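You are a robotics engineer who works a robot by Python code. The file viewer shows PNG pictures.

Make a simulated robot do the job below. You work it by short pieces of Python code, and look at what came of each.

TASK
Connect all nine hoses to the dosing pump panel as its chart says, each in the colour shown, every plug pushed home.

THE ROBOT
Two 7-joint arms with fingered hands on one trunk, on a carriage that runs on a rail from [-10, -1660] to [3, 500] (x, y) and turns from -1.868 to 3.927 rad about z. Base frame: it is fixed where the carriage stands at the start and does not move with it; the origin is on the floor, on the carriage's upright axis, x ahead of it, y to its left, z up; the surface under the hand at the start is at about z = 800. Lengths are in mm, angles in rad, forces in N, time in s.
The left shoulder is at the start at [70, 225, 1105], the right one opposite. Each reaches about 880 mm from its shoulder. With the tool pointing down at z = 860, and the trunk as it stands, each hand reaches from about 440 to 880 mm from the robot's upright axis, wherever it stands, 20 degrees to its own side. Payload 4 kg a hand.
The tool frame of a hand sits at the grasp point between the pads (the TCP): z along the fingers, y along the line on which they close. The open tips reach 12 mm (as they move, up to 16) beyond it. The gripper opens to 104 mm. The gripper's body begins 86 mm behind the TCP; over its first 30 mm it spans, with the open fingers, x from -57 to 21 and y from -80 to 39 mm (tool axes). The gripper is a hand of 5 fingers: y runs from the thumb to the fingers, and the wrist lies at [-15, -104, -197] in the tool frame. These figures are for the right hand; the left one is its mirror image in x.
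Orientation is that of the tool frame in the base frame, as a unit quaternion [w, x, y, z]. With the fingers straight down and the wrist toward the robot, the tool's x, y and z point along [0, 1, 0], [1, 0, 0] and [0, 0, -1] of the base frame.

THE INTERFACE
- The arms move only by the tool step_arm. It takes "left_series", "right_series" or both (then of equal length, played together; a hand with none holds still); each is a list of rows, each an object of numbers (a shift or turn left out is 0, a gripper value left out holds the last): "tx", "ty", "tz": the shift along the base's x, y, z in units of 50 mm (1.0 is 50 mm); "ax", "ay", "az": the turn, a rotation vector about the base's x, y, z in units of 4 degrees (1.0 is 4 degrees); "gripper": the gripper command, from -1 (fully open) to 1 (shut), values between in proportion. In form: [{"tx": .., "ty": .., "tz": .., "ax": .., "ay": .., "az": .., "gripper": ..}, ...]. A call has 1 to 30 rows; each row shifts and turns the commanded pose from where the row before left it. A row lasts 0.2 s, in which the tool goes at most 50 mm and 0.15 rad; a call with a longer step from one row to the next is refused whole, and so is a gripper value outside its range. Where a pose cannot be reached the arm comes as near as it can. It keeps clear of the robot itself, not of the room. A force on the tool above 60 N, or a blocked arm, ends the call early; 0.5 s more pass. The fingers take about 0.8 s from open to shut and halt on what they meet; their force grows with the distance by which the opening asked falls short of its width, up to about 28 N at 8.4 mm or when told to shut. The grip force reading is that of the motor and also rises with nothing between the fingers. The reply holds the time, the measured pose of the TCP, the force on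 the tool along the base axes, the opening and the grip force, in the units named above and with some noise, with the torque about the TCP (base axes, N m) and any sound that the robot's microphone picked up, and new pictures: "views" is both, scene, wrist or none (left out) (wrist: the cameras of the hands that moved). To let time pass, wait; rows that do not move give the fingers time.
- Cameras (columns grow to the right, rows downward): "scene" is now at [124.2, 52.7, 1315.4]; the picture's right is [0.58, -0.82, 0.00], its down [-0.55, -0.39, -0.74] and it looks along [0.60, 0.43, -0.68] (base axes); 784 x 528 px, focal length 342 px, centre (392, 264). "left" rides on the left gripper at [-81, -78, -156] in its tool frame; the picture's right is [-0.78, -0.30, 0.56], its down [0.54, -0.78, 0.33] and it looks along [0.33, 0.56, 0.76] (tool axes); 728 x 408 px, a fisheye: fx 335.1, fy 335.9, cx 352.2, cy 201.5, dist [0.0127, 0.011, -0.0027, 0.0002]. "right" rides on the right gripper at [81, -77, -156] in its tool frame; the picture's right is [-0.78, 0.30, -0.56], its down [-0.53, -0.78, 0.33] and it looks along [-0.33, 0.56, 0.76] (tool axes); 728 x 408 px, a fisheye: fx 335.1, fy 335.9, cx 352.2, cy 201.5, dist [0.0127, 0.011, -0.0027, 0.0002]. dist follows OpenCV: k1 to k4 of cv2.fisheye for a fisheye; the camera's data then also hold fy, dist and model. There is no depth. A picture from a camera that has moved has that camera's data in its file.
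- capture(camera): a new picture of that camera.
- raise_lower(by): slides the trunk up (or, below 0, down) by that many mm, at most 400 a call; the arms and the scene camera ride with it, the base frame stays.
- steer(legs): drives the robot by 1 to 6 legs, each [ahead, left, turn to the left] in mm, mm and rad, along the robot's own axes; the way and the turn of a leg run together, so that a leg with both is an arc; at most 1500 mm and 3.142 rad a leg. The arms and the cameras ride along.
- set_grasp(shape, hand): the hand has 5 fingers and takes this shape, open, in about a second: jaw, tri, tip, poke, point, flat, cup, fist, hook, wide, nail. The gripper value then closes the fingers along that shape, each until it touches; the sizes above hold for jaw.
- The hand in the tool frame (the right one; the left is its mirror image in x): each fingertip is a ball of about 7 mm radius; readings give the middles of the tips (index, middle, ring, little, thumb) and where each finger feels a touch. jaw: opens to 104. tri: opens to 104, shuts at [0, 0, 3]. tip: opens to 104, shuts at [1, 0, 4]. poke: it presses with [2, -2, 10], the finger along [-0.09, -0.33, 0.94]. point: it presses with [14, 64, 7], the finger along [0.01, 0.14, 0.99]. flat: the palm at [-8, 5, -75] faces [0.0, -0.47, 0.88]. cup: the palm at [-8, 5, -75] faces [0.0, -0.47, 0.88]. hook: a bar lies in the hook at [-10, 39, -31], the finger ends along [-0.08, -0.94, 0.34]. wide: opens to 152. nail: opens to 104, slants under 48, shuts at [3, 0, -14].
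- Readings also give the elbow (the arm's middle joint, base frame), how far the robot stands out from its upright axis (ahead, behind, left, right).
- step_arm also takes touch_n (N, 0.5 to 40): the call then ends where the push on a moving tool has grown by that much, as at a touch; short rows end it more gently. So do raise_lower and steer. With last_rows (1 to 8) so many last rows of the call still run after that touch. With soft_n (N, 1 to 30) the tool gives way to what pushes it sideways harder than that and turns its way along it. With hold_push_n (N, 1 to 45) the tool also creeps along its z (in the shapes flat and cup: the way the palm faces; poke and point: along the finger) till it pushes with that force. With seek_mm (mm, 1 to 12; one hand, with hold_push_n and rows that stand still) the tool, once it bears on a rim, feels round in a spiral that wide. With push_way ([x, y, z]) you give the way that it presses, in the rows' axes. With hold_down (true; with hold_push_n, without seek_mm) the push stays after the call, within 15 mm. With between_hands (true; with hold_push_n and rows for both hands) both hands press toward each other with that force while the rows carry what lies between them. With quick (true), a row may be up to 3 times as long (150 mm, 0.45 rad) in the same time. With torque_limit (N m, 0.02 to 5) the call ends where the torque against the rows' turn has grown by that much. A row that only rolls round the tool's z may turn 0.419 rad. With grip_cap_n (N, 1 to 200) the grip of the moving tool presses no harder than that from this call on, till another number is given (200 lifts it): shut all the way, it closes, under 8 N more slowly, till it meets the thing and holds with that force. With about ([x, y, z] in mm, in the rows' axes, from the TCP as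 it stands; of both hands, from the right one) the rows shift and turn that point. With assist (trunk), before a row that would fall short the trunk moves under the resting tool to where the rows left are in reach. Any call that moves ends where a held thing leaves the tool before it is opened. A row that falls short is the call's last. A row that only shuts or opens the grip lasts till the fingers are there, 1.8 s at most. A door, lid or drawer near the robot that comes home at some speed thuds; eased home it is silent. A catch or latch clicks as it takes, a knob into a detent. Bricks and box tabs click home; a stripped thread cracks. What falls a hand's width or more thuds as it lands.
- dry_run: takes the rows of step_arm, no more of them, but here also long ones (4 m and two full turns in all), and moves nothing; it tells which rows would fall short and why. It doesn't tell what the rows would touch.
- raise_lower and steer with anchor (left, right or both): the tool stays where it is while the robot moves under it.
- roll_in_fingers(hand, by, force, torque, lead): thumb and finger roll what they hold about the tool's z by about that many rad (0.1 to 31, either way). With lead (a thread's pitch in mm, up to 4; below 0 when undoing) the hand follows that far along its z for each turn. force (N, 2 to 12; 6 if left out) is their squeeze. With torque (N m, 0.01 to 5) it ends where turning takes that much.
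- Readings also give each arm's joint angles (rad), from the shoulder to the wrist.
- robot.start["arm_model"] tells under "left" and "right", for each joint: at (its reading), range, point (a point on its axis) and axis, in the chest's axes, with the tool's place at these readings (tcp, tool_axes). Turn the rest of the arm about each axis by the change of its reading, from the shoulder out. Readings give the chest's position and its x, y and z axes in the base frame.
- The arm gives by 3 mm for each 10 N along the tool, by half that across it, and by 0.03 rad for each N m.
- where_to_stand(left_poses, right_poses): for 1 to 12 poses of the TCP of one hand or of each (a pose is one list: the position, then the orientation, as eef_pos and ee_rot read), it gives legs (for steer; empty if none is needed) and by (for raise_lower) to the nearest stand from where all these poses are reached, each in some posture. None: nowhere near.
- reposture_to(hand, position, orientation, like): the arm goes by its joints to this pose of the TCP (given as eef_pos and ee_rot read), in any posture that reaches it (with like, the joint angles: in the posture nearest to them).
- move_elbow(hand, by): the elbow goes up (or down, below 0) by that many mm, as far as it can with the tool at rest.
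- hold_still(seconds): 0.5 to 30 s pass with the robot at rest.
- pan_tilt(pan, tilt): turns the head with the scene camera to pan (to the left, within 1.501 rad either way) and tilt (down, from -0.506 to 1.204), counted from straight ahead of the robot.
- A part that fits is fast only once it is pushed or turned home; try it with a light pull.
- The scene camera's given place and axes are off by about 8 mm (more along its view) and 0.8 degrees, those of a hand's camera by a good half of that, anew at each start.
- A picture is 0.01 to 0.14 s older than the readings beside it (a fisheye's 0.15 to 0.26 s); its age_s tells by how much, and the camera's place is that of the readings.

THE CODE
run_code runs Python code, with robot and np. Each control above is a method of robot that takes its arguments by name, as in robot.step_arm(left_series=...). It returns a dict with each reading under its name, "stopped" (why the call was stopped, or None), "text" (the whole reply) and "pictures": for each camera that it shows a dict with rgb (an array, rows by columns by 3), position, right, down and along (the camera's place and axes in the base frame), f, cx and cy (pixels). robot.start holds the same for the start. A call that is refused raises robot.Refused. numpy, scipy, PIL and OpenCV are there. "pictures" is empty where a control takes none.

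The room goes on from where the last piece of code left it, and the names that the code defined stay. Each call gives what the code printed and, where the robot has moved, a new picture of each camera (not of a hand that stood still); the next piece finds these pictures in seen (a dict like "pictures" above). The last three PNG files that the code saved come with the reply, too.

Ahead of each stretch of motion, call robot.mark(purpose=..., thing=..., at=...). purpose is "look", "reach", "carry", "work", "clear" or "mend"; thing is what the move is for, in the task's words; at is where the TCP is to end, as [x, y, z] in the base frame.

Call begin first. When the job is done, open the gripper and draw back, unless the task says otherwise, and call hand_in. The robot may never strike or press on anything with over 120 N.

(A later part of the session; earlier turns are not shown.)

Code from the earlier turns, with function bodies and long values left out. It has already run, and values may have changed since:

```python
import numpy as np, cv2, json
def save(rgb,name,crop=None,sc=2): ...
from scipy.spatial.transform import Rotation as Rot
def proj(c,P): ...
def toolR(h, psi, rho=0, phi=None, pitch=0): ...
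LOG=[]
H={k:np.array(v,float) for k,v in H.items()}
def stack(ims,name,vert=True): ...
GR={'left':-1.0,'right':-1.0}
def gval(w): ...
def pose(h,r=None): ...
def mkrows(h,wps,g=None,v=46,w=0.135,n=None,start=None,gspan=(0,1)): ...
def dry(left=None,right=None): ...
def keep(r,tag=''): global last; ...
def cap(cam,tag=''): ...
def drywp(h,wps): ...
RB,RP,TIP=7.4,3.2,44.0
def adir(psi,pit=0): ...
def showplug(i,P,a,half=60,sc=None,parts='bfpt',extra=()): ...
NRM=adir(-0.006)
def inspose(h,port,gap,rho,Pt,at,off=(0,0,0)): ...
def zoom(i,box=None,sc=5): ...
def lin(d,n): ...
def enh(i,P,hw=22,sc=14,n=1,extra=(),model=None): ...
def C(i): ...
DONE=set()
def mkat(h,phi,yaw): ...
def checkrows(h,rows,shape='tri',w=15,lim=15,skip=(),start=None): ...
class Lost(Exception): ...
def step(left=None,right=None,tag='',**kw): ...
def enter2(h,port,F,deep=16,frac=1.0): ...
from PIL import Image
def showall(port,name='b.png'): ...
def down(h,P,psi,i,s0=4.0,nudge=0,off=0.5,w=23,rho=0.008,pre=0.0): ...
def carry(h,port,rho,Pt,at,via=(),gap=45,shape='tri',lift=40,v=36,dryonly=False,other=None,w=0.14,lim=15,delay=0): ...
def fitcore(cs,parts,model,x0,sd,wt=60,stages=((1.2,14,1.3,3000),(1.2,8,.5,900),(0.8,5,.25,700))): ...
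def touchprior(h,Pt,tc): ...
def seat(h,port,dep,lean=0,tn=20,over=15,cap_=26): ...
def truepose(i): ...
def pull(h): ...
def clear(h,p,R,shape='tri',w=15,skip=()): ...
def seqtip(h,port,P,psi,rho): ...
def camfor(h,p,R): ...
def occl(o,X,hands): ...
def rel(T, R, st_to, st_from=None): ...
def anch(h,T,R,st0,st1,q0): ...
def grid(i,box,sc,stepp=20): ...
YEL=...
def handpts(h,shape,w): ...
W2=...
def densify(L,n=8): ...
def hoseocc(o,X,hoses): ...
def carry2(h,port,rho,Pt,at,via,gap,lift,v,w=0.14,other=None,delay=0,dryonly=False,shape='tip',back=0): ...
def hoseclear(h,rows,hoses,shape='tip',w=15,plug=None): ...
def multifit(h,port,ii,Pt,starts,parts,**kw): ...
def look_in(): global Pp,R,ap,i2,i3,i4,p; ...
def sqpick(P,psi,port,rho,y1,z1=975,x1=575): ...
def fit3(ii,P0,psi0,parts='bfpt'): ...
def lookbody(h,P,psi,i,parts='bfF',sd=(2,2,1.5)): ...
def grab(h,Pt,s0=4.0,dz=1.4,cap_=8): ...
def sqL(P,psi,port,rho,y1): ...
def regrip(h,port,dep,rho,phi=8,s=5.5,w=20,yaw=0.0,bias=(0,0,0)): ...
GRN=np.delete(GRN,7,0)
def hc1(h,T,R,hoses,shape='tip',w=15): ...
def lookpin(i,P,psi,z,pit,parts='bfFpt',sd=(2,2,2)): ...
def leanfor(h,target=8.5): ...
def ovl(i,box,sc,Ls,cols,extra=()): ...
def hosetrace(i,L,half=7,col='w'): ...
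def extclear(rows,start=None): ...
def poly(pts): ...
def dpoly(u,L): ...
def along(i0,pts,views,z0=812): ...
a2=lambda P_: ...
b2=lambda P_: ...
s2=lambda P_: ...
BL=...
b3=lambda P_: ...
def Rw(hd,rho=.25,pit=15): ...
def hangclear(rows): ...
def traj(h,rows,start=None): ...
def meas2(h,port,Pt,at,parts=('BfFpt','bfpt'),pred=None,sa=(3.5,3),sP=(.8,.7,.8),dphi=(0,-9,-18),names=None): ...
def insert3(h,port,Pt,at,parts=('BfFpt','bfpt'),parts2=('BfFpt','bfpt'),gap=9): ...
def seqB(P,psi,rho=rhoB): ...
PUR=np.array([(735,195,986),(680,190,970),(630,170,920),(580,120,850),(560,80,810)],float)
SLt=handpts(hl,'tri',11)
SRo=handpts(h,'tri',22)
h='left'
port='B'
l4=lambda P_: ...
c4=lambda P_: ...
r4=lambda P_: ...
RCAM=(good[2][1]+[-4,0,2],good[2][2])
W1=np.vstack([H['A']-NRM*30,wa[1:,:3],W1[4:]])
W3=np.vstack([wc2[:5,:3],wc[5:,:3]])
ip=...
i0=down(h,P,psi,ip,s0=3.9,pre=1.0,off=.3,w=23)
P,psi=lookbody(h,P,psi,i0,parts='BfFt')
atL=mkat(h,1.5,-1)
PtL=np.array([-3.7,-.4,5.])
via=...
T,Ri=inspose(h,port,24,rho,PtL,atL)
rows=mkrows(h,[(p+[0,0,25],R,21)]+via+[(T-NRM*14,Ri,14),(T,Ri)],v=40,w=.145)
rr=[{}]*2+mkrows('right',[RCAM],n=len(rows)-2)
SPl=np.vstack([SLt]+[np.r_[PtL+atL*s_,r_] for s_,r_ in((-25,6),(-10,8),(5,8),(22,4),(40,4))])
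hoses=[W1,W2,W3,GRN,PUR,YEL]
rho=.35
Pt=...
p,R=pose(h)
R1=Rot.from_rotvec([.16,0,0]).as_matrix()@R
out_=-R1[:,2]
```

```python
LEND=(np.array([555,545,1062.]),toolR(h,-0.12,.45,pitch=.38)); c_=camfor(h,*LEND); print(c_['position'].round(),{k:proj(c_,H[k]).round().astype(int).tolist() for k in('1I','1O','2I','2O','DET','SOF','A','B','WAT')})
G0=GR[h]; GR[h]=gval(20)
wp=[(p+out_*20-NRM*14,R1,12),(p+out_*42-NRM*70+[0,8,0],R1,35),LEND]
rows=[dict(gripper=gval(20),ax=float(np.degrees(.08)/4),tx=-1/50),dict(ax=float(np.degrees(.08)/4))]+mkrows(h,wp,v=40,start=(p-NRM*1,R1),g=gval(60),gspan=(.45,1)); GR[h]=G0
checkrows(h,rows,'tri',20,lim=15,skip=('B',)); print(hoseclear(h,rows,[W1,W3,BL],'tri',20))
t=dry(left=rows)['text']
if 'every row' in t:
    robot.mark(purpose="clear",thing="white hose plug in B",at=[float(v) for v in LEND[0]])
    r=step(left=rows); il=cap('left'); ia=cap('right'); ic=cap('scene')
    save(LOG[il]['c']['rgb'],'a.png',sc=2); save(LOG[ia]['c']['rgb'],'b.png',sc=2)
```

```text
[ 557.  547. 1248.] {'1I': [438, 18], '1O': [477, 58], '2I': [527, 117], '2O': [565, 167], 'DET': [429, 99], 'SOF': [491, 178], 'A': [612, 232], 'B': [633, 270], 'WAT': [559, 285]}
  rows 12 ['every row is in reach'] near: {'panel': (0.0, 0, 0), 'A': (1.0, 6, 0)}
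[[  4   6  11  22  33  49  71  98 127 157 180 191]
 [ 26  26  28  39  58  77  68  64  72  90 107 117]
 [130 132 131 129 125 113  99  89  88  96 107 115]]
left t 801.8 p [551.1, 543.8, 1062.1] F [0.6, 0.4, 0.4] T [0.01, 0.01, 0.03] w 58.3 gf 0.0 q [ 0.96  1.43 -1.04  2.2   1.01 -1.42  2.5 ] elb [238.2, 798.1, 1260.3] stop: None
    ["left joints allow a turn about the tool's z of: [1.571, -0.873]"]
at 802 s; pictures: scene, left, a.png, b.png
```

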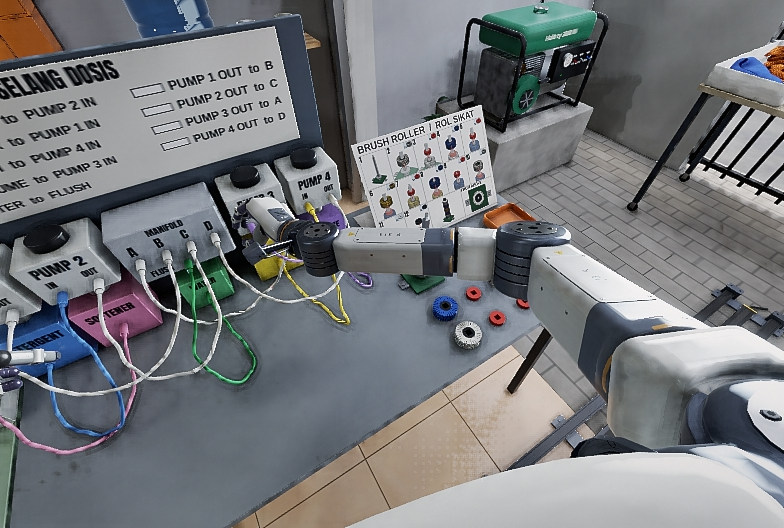

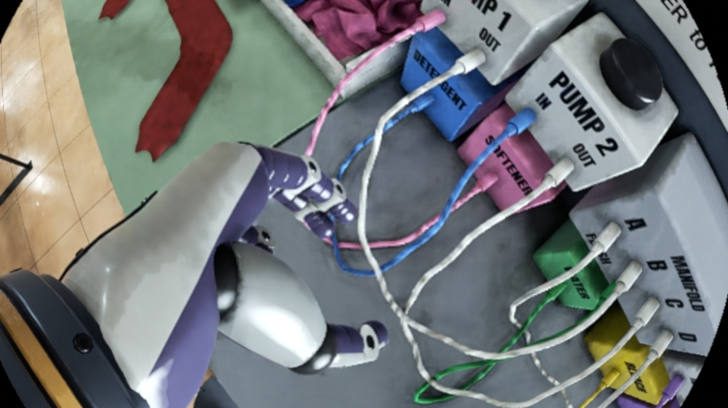

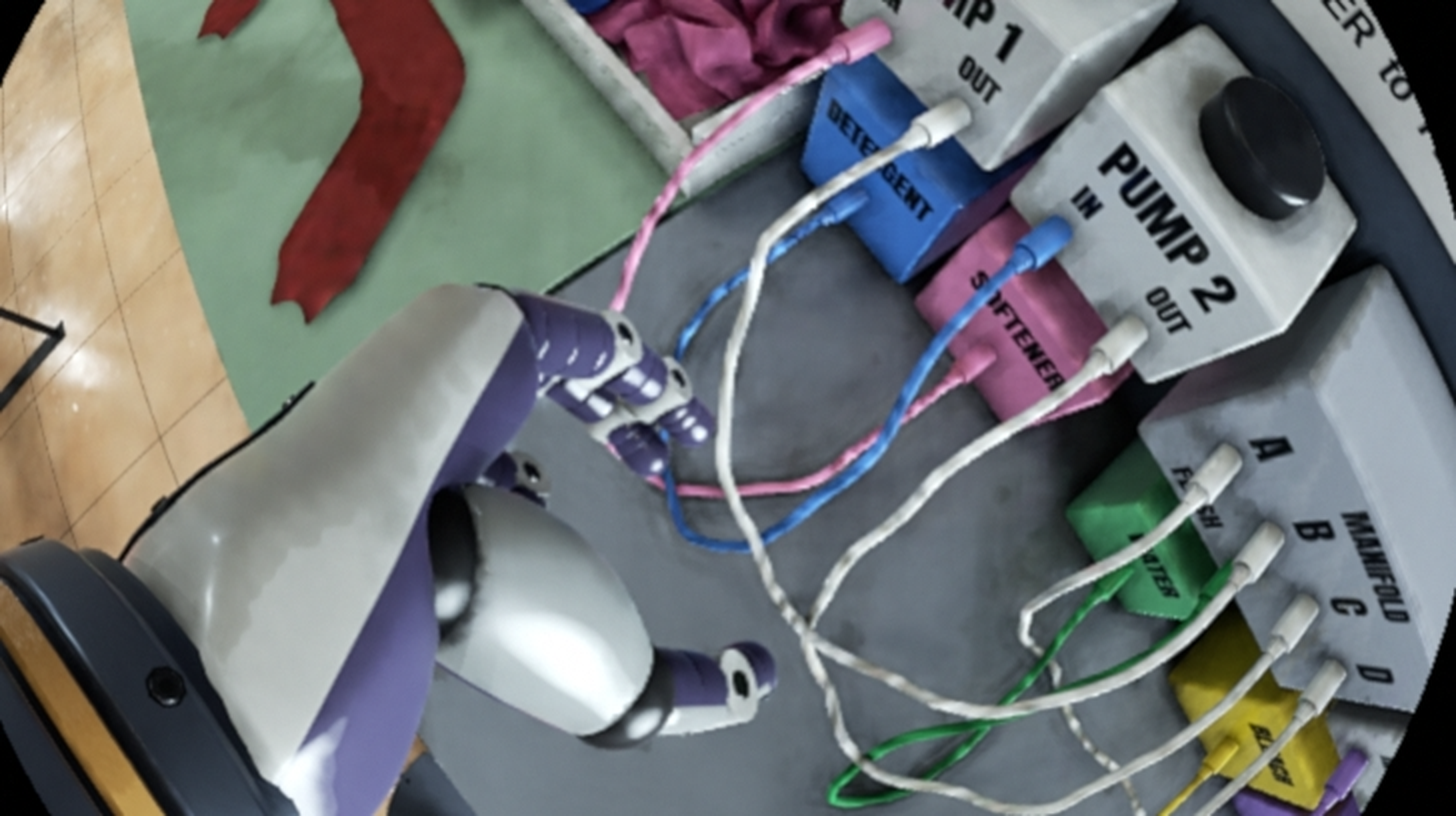

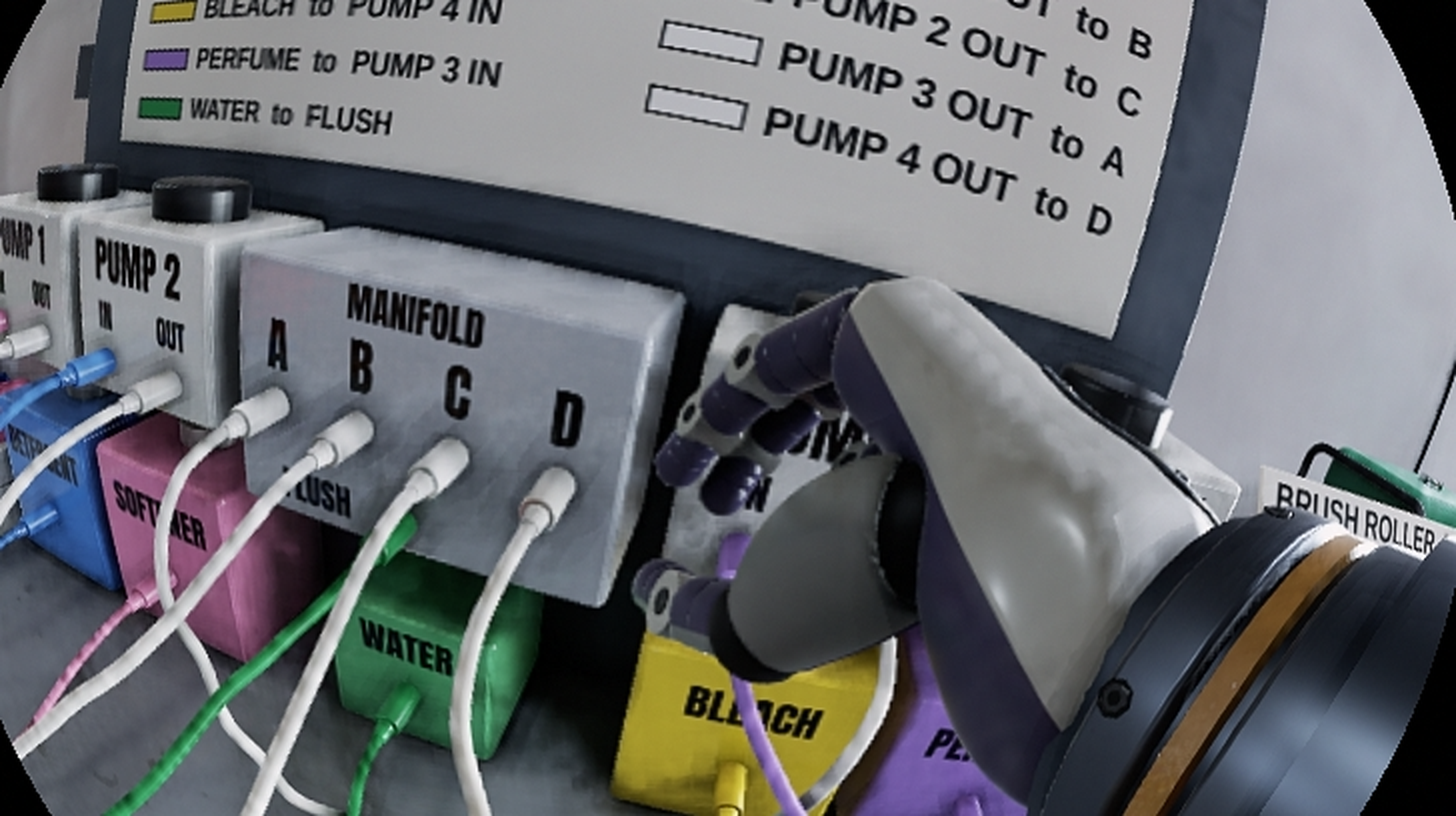

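```python
iaB=ia
REND=(np.array([552,165,1066.]),toolR('right',0.12,.45,pitch=.38)); c_=camfor('right',*REND); print(c_['position'].round(),{k:proj(c_,H[k]).round().astype(int).tolist() for k in('4O','4I','3O','3I','D','BLE','PER','F','WAT')})
pr,Rr=pose('right'); rows=mkrows('right',[(pr+[-70,-12,30],Rr,45),REND],v=40,g=gval(60),gspan=(.3,1))
ok=checkrows('right',rows,'tri',60,lim=30); print(hoseclear('right',rows,[W2,PUR,YEL],'tri',60))
if ok:
    robot.mark(purpose="clear",thing="dosing pump panel",at=[float(v) for v in REND[0]])
    r=step(right=rows); ia=cap('right'); ic=cap('scene'); save(LOG[ia]['c']['rgb'],'a.png',sc=2); stack([zoom(ic,(0,140,400,460),4)],'b.png')
```

```text
[ 547.  164. 1259.] {'4O': [274, 10], '4I': [236, 47], '3O': [187, 101], '3I': [149, 149], 'D': [100, 210], 'BLE': [217, 165], 'PER': [279, 90], 'F': [93, 267], 'WAT': [146, 269]}
  rows 15 ['every row is in reach'] near: {}
[[ 42  53  64  70  76  81  86  90  95  99  99  94  89  87  86]
 [ 43  61  85  89  92  94  98 101 106 110 115 120 125 129 132]
 [102 108 111 110 111 112 113 113 109 106 103 101 100 100 101]]
right t 805.1 p [551.5, 164.8, 1067.4] F [-0.7, -1.1, -0.4] T [0.01, 0.0, 0.01] w 58.8 gf 0.0 q [ 1.02  0.26 -1.01  1.82  0.6  -1.92  2.42] elb [296.3, -84.1, 1124.7] stop: None
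    ["right joints allow a turn about the tool's z of: [0.698, -6.283]"]
at 805 s; pictures: scene, right, a.png, b.png
```

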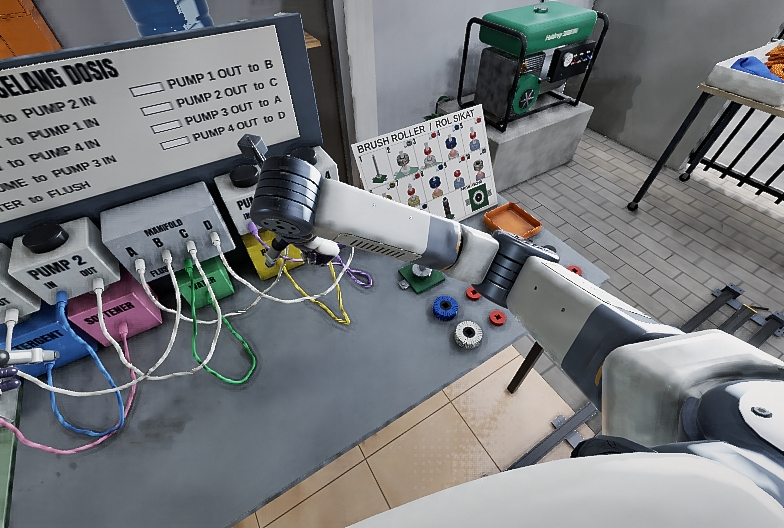

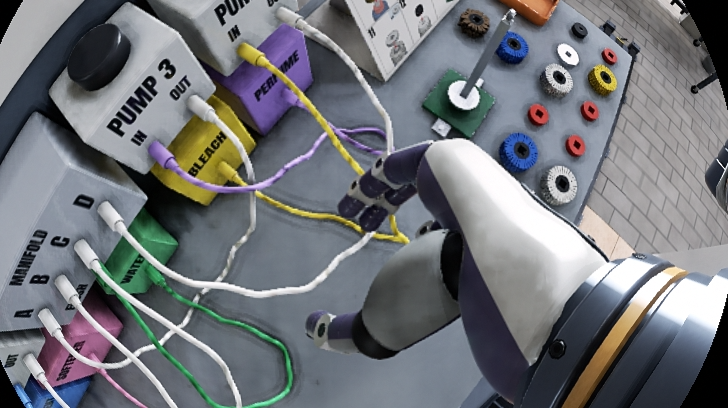

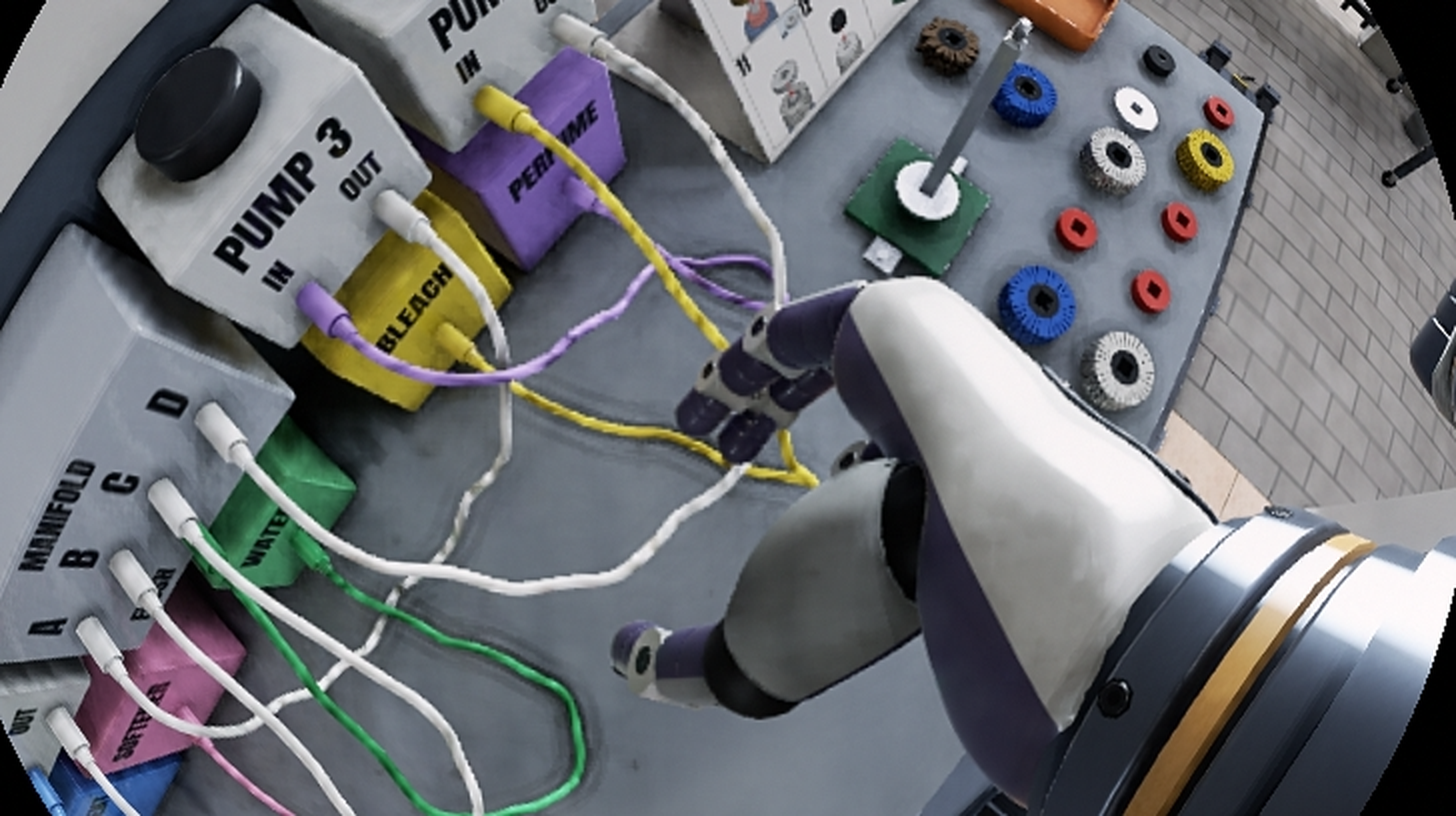

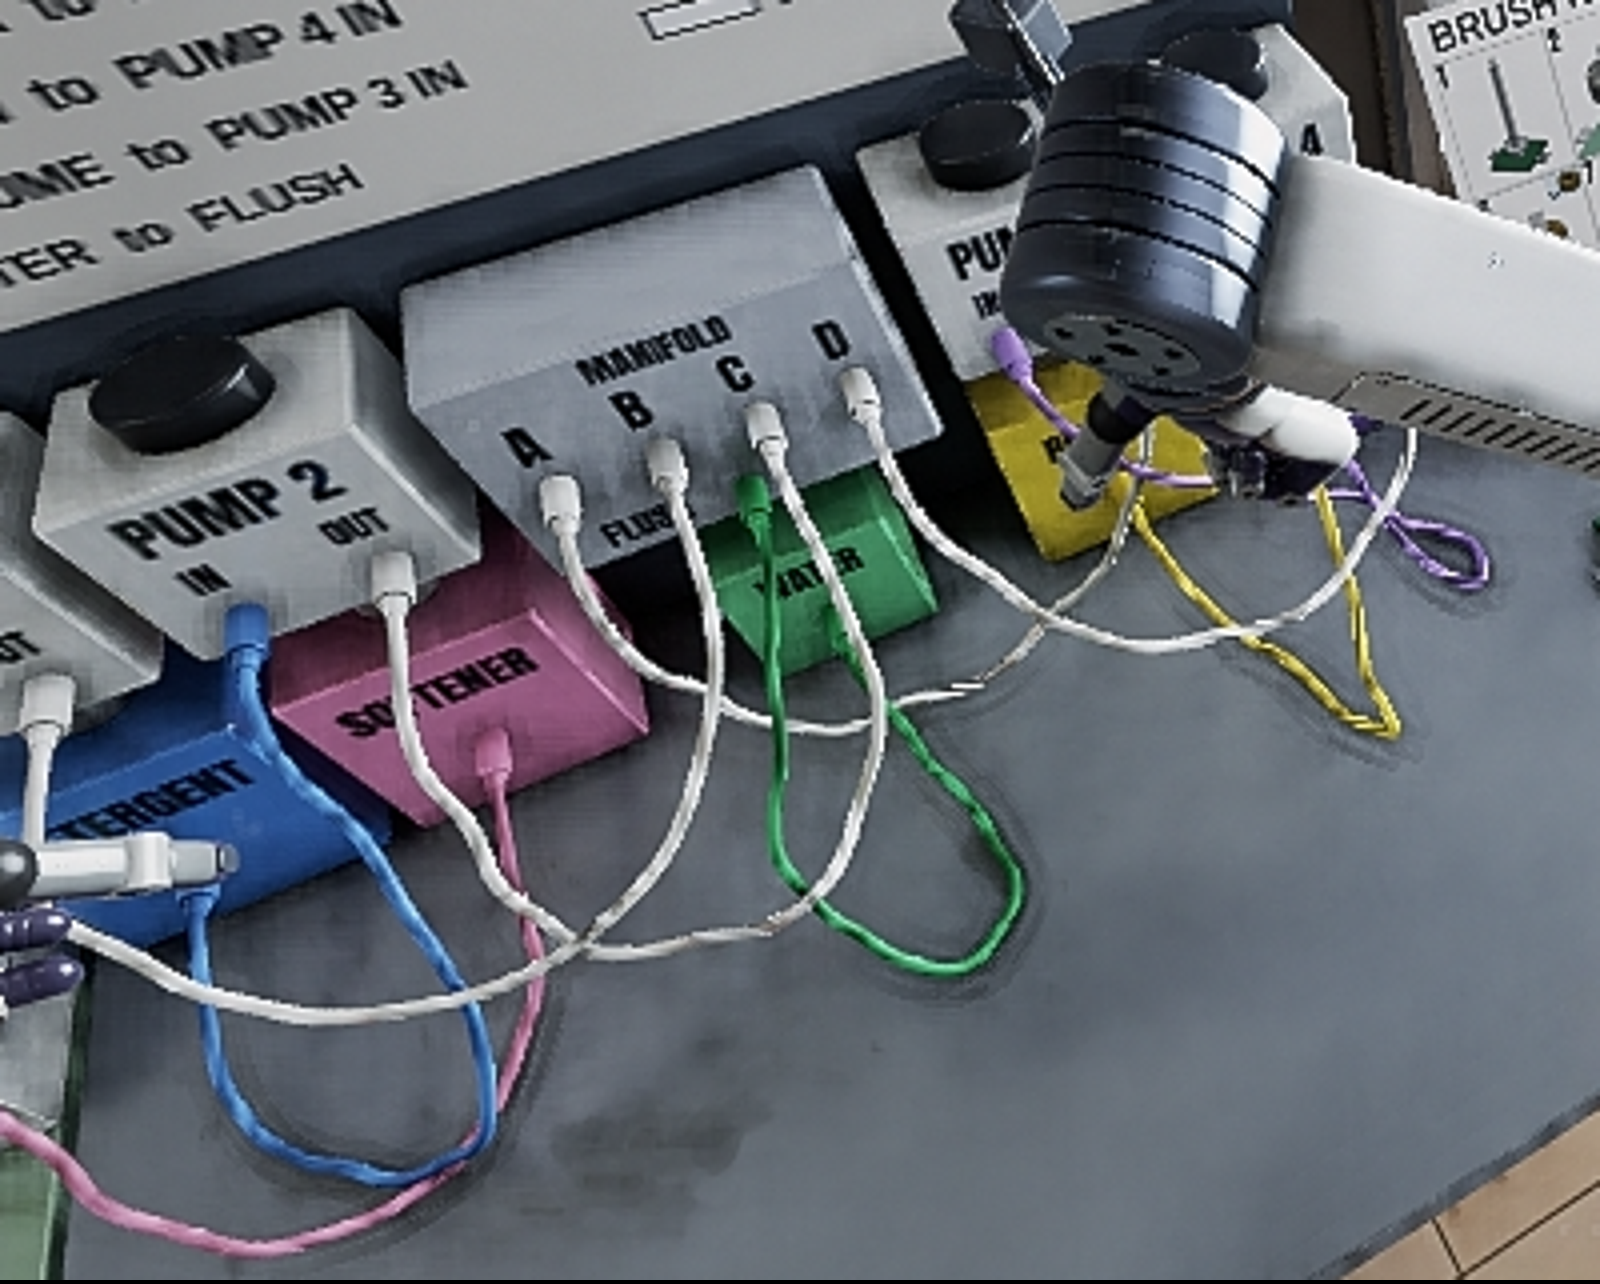

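```python
views={'1I':[il],'1O':[il,iaB,ic],'2I':[il,iaB,ic],'2O':[il,iaB,ic],'DET':[il,iaB],'SOF':[il,ic],'A':[iaB,ia,il],'B':[iaB,ia,il],'C':[iaB,ia,il],'D':[iaB,ia,il],'F':[ic,iaB],'WAT':[iaB,ia],'3I':[ia,ic],'3O':[ia],'4I':[ia],'4O':[ia],'BLE':[ia,iaB],'PER':[ia]}
tiles=[]
for k,ii in views.items():
    x,s=fitcore([C(i) for i in ii],['bt']*len(ii),lambda x,j:(H[k]+[0,x[1],x[2]]-NRM*(TIP-x[0]),NRM),np.array([30,0,0.]),np.array([3,.7,.7]),wt=40)
    print(k,'depth %.1f (home 30)'%x[0],np.round(x[1:],1),np.round(s,2))
    Pn=H[k]-NRM*14; hw=int(np.clip(9000/np.linalg.norm(Pn-C(ii[0])['position']),12,32)); im=cv2.resize(enh(ii[0],Pn,hw,8,model=(Pn,NRM)),(270,270),interpolation=cv2.INTER_AREA); cv2.putText(im,k,(4,18),0,.7,(255,255,0),2); tiles.append(im)
Image.fromarray(np.vstack([np.hstack(tiles[r*6:r*6+6]) for r in range(3)])).save('a.png')
save(LOG[0]['c']['rgb'],'b.png',sc=1.5) if LOG[0]['cam']=='scene' else None
```

```text
1I depth 31.1 (home 30) [-0.9 -0.4] [0.48]
1O depth 28.8 (home 30) [-0.6 -0. ] [0.42 0.52 0.62]
2I depth 27.7 (home 30) [-1.  -0.2] [0.35 0.42 0.43]
2O depth 28.2 (home 30) [-0.8 -0.3] [0.42 0.42 0.58]
DET depth 27.0 (home 30) [ 0.4 -0.8] [0.41 0.33]
SOF depth 33.4 (home 30) [-0.6  0.6] [0.39 0.6 ]
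A depth 33.3 (home 30) [-1.4 -0.7] [0.48 0.58 0.51]
B depth 37.4 (home 30) [-1.1 -0. ] [ 0.53 -0.06  0.49]
C depth 32.4 (home 30) [-1.  0.] [ 0.57 -0.05  0.5 ]
D depth 29.2 (home 30) [-1.2  0.3] [0.42 0.06 0.53]
F depth 28.2 (home 30) [-0.3 -0.9] [0.47 0.26]
WAT depth 29.4 (home 30) [-1.2 -0.4] [0.39 0.39]
3I depth 26.9 (home 30) [-0.4 -0. ] [0.22 0.52]
3O depth 31.9 (home 30) [-2.4  0.3] [0.49]
4I depth 29.1 (home 30) [-1.7  0.6] [0.5]
4O depth 27.3 (home 30) [-0.7  0.3] [0.5]
BLE depth 30.0 (home 30) [-2.  0.] [0.44 0.45]
PER depth 28.7 (home 30) [-0.6  0.1] [0.4]
at 805 s; pictures: a.png, b.png
```

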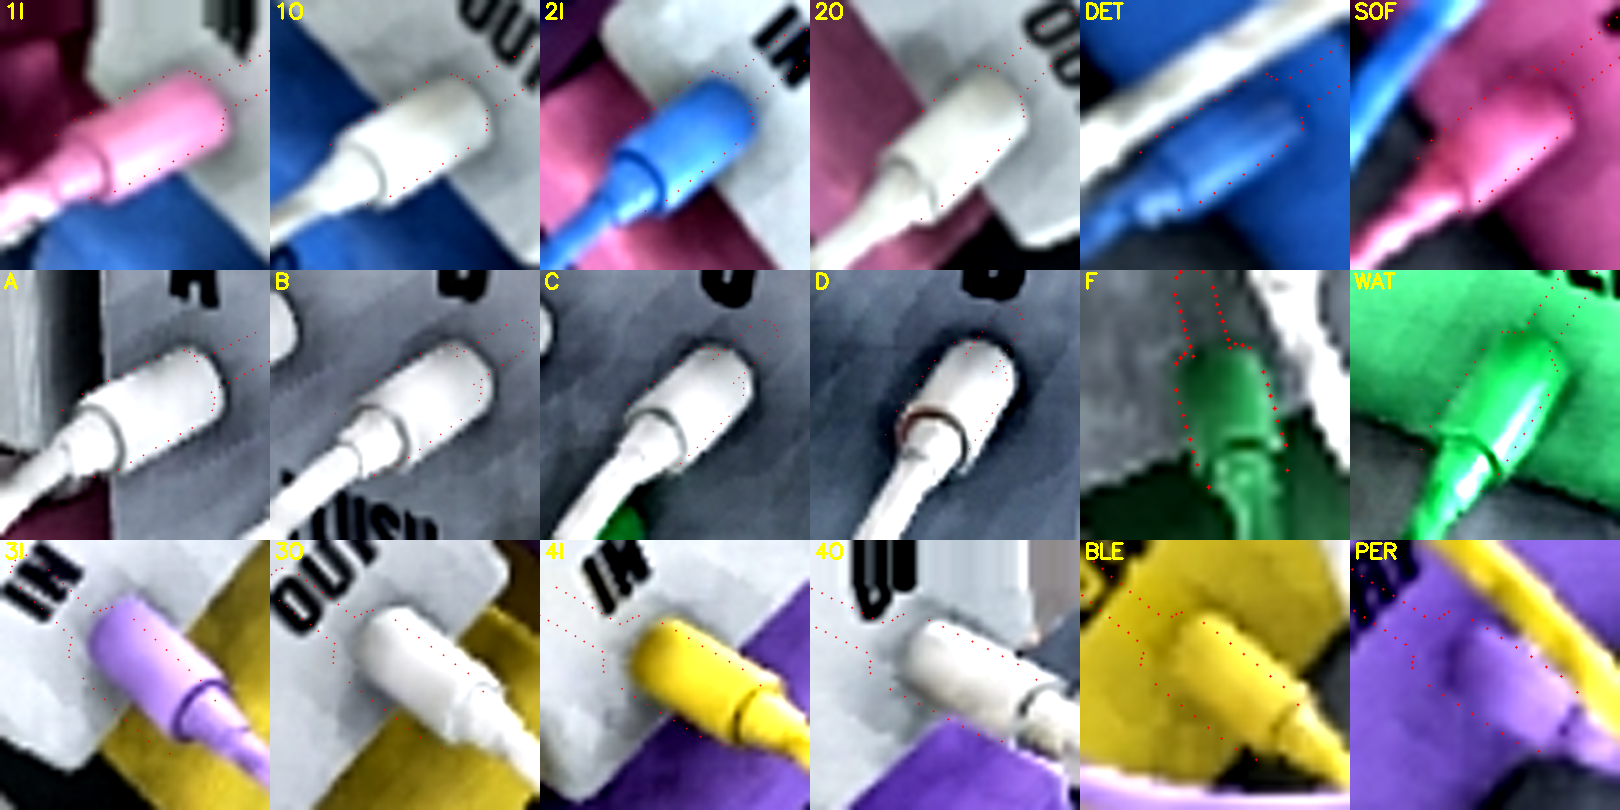

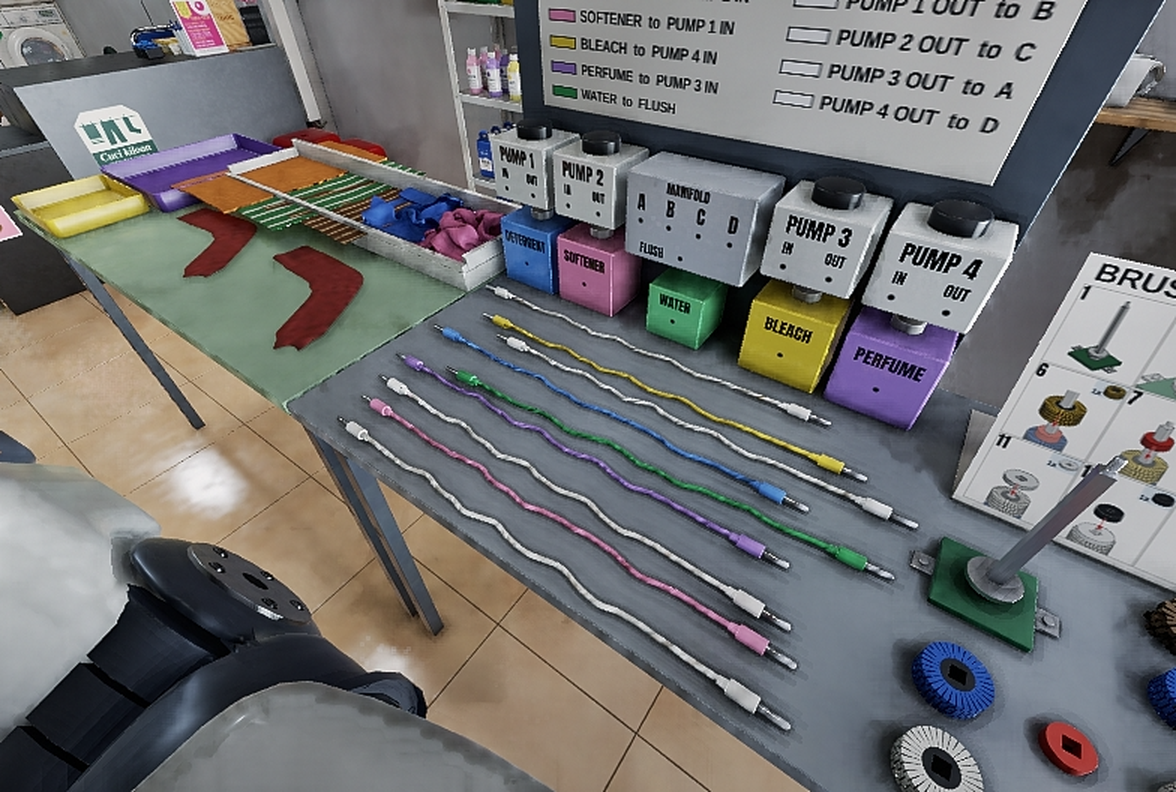

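```python
ia=cap('right'); il=cap('left'); ic=cap('scene')
views={'1I':[il],'1O':[il,iaB],'2I':[il,iaB],'2O':[il,iaB],'DET':[il],'SOF':[il],'A':[iaB,ia,il],'B':[iaB,ia,il],'C':[iaB,ia,il],'D':[iaB,ia,il],'F':[ic],'WAT':[iaB,ia],'3I':[ia],'3O':[ia],'4I':[ia],'4O':[ia],'BLE':[ia],'PER':[ia]}
tiles=[]
for k,ii in views.items():
    x,s=fitcore([C(i) for i in ii],['bf']*len(ii),lambda x,j:(H[k]+[0,x[1],x[2]]-NRM*(TIP-x[0]),NRM),np.array([30,0,0.]),np.array([3,.6,.6]),wt=60)
    print(k,'depth %.1f'%x[0],np.round(x[1:],1),np.round(s,2))
    Pn=H[k]-NRM*14; i_=ii[0]; hw=int(np.clip(9000/np.linalg.norm(Pn-C(i_)['position']),12,32)); im=cv2.resize(enh(i_,Pn,hw,8,n=3 if i_!=iaB else 1,model=(Pn,NRM)),(270,270),interpolation=cv2.INTER_AREA); cv2.putText(im,k,(4,18),0,.7,(255,255,0),2); tiles.append(im)
Image.fromarray(np.vstack([np.hstack(tiles[r*6:r*6+6]) for r in range(3)])).save('a.png')
```

```text
1I depth 29.4 [-0.2 -0.1] [0.47]
1O depth 29.6 [ 0.1 -0.3] [0.52 0.41]
2I depth 36.2 [-0.3 -0.4] [0.44 0.44]
2O depth 33.2 [ 0.1 -0.8] [0.39 0.53]
DET depth 29.7 [1.3 0.4] [0.39]
SOF depth 33.6 [-0.2  0.1] [0.41]
A depth 37.6 [-0.8 -1.3] [0.45 0.49 0.46]
B depth 38.0 [-0.7 -0.8] [ 0.54 -0.07  0.48]
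C depth 37.5 [-0.3 -0.6] [0.41 0.08 0.5 ]
D depth 33.9 [-0.7 -0.8] [0.51 0.1  0.34]
F depth 28.1 [ 0.1 -0. ] [0.45]
WAT depth 30.3 [-1.3 -0.2] [0.3  0.38]
3I depth 32.9 [-0.1  0. ] [0.25]
3O depth 31.9 [-2.5  0.2] [0.38]
4I depth 26.8 [-1.5  0.6] [0.45]
4O depth 24.0 [-0.8  0.2] [0.47]
BLE depth 30.3 [-2.1  0. ] [0.38]
PER depth 27.3 [-0.6  0.1] [0.36]
at 805 s; pictures: a.png
```

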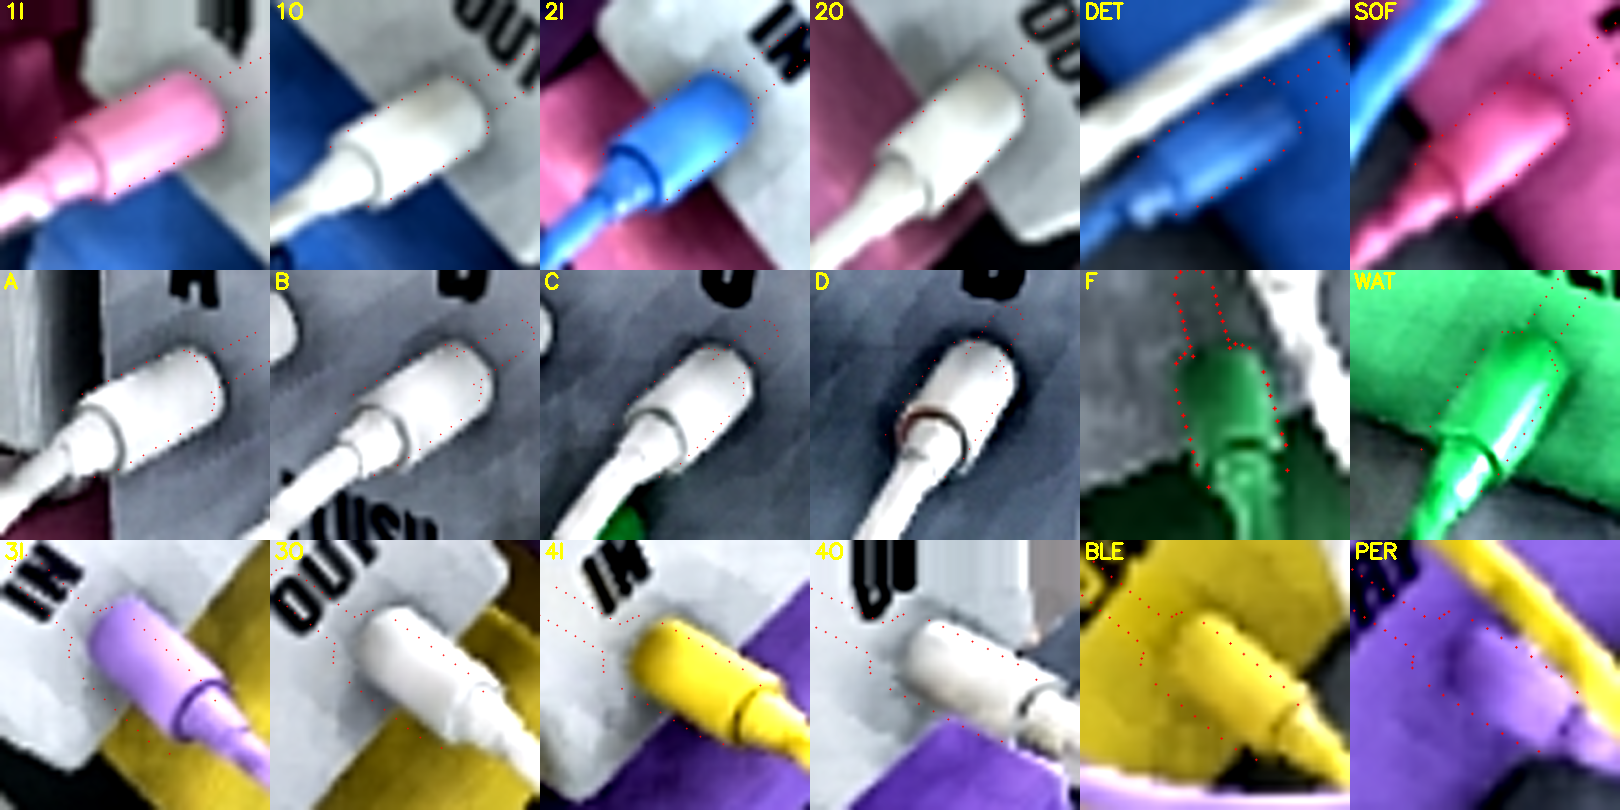

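```python
r=keep(robot.hold_still(seconds=1.5)); print([l for l in r['text'].split('\n') if 'heard' in l])
ia=cap('right'); il=cap('left'); ic=cap('scene'); tiles=[]
for k,i_ in [(k,il) for k in('1I','1O','2I','2O','DET','SOF')]+[(k,ia) for k in('A','B','C','D')]+[('F',ic)]+[(k,ia) for k in('WAT','3I','3O','4I','4O','BLE','PER')]:
    Pn=H[k]-NRM*14; hw=int(np.clip(9000/np.linalg.norm(Pn-C(i_)['position']),12,32)); im=cv2.resize(enh(i_,Pn,hw,8,model=(Pn,NRM),extra=[H[k]-NRM*28]),(270,270),interpolation=cv2.INTER_AREA); cv2.putText(im,k,(4,18),0,.7,(255,255,0),2); tiles.append(im)
Image.fromarray(np.vstack([np.hstack(tiles[r*6:r*6+6]) for r in range(3)])).save('a.png')
```

```text
[]
at 807 s; pictures: scene, a.png
```

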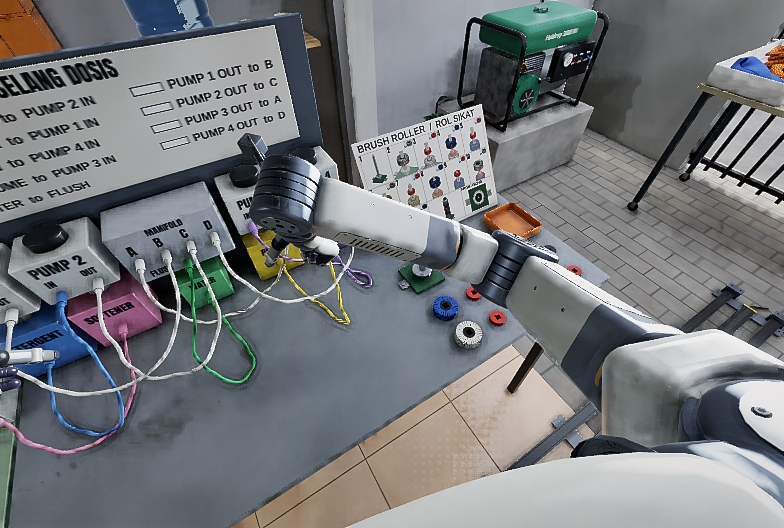

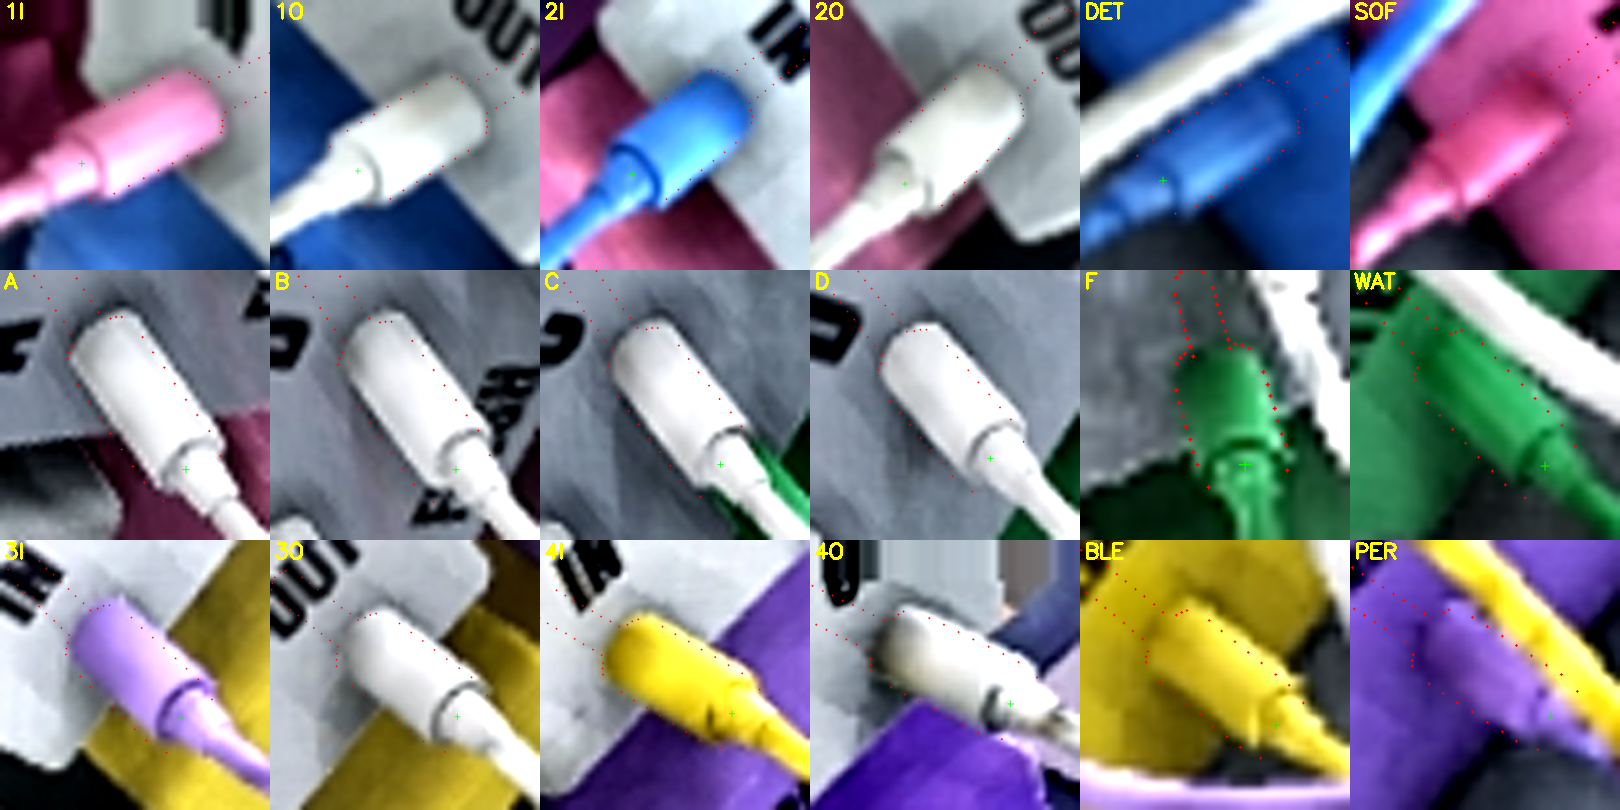

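```python
LF=(np.array([450,580,1085.]),toolR('left',-0.6,.55,pitch=.38)); RF=(np.array([470,60,1095.]),toolR('right',0.45,.6,pitch=.38))
lr=mkrows('left',[LF],g=-1.0,v=36,n=8); rr=mkrows('right',[RF],g=-1.0,v=36,n=len(lr))
print(len(lr),len(rr),{k:v for k,v in clear('right',*RF,'tri',104).items() if v[0]<120})
t=dry(left=lr,right=rr)['text']; print(t.split('\n')[0])
if 'every row' in t:
    robot.mark(purpose="clear",thing="dosing pump panel",at=[450.,580.,1085.])
    r=step(left=lr,right=rr); print([l for l in r['text'].split('\n') if 'heard' in l])
```

```text
8 8 {}
every row is in reach
left t 808.7 p [449.3, 580.7, 1086.8] F [-0.1, -0.2, -0.1] T [0.01, 0.0, -0.01] w 98.9 gf 0.0 q [ 0.99  1.93 -1.16  2.31  1.5  -0.91  1.7 ] elb [100.9, 815.1, 1353.1] stop: None
    ["left joints allow a turn about the tool's z of: [0.698, -1.571]", "right joints allow a turn about the tool's z of: [1.222, -4.538]"]
right t 808.7 p [469.5, 59.2, 1094.8] F [0.3, 0.1, 0.2] T [0.04, -0.04, 0.04] w 97.8 gf 0.1 q [ 0.92  0.75 -0.77  2.11  1.07 -1.67  2.  ] elb [185.6, -218.1, 1144.1] stop: None
    ["left joints allow a turn about the tool's z of: [0.698, -1.571]", "right joints allow a turn about the tool's z of: [1.222, -4.538]"]
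[]
at 809 s; pictures: scene, right, left
```

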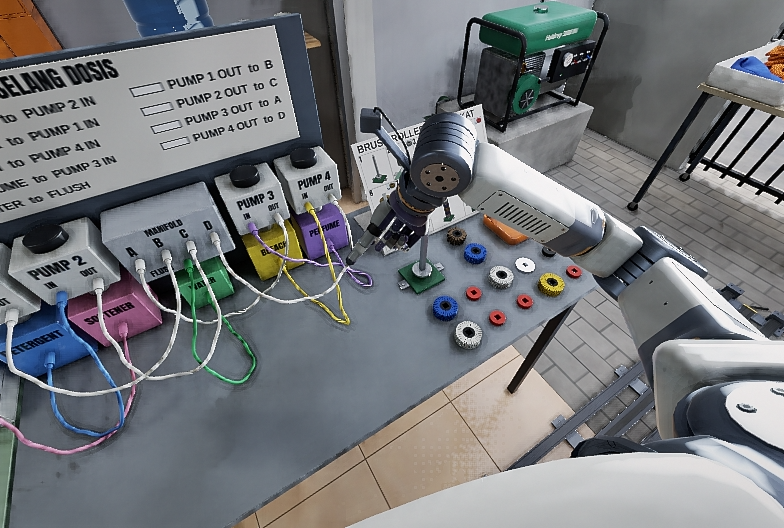

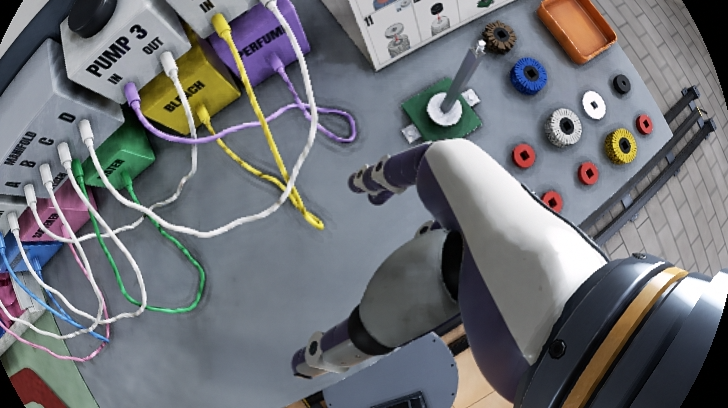

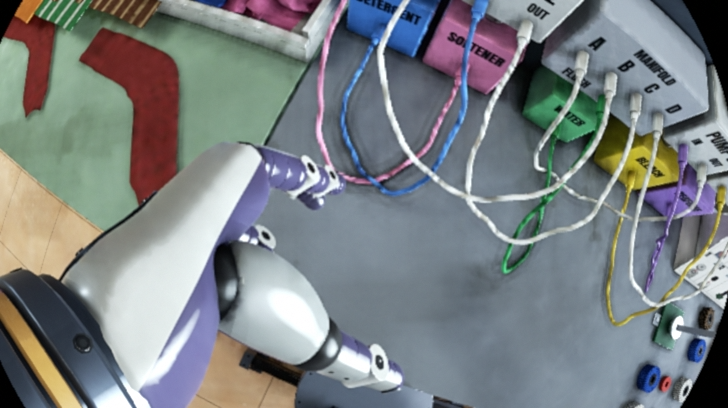

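Request:
hand_in()

```text
Handed in.
```

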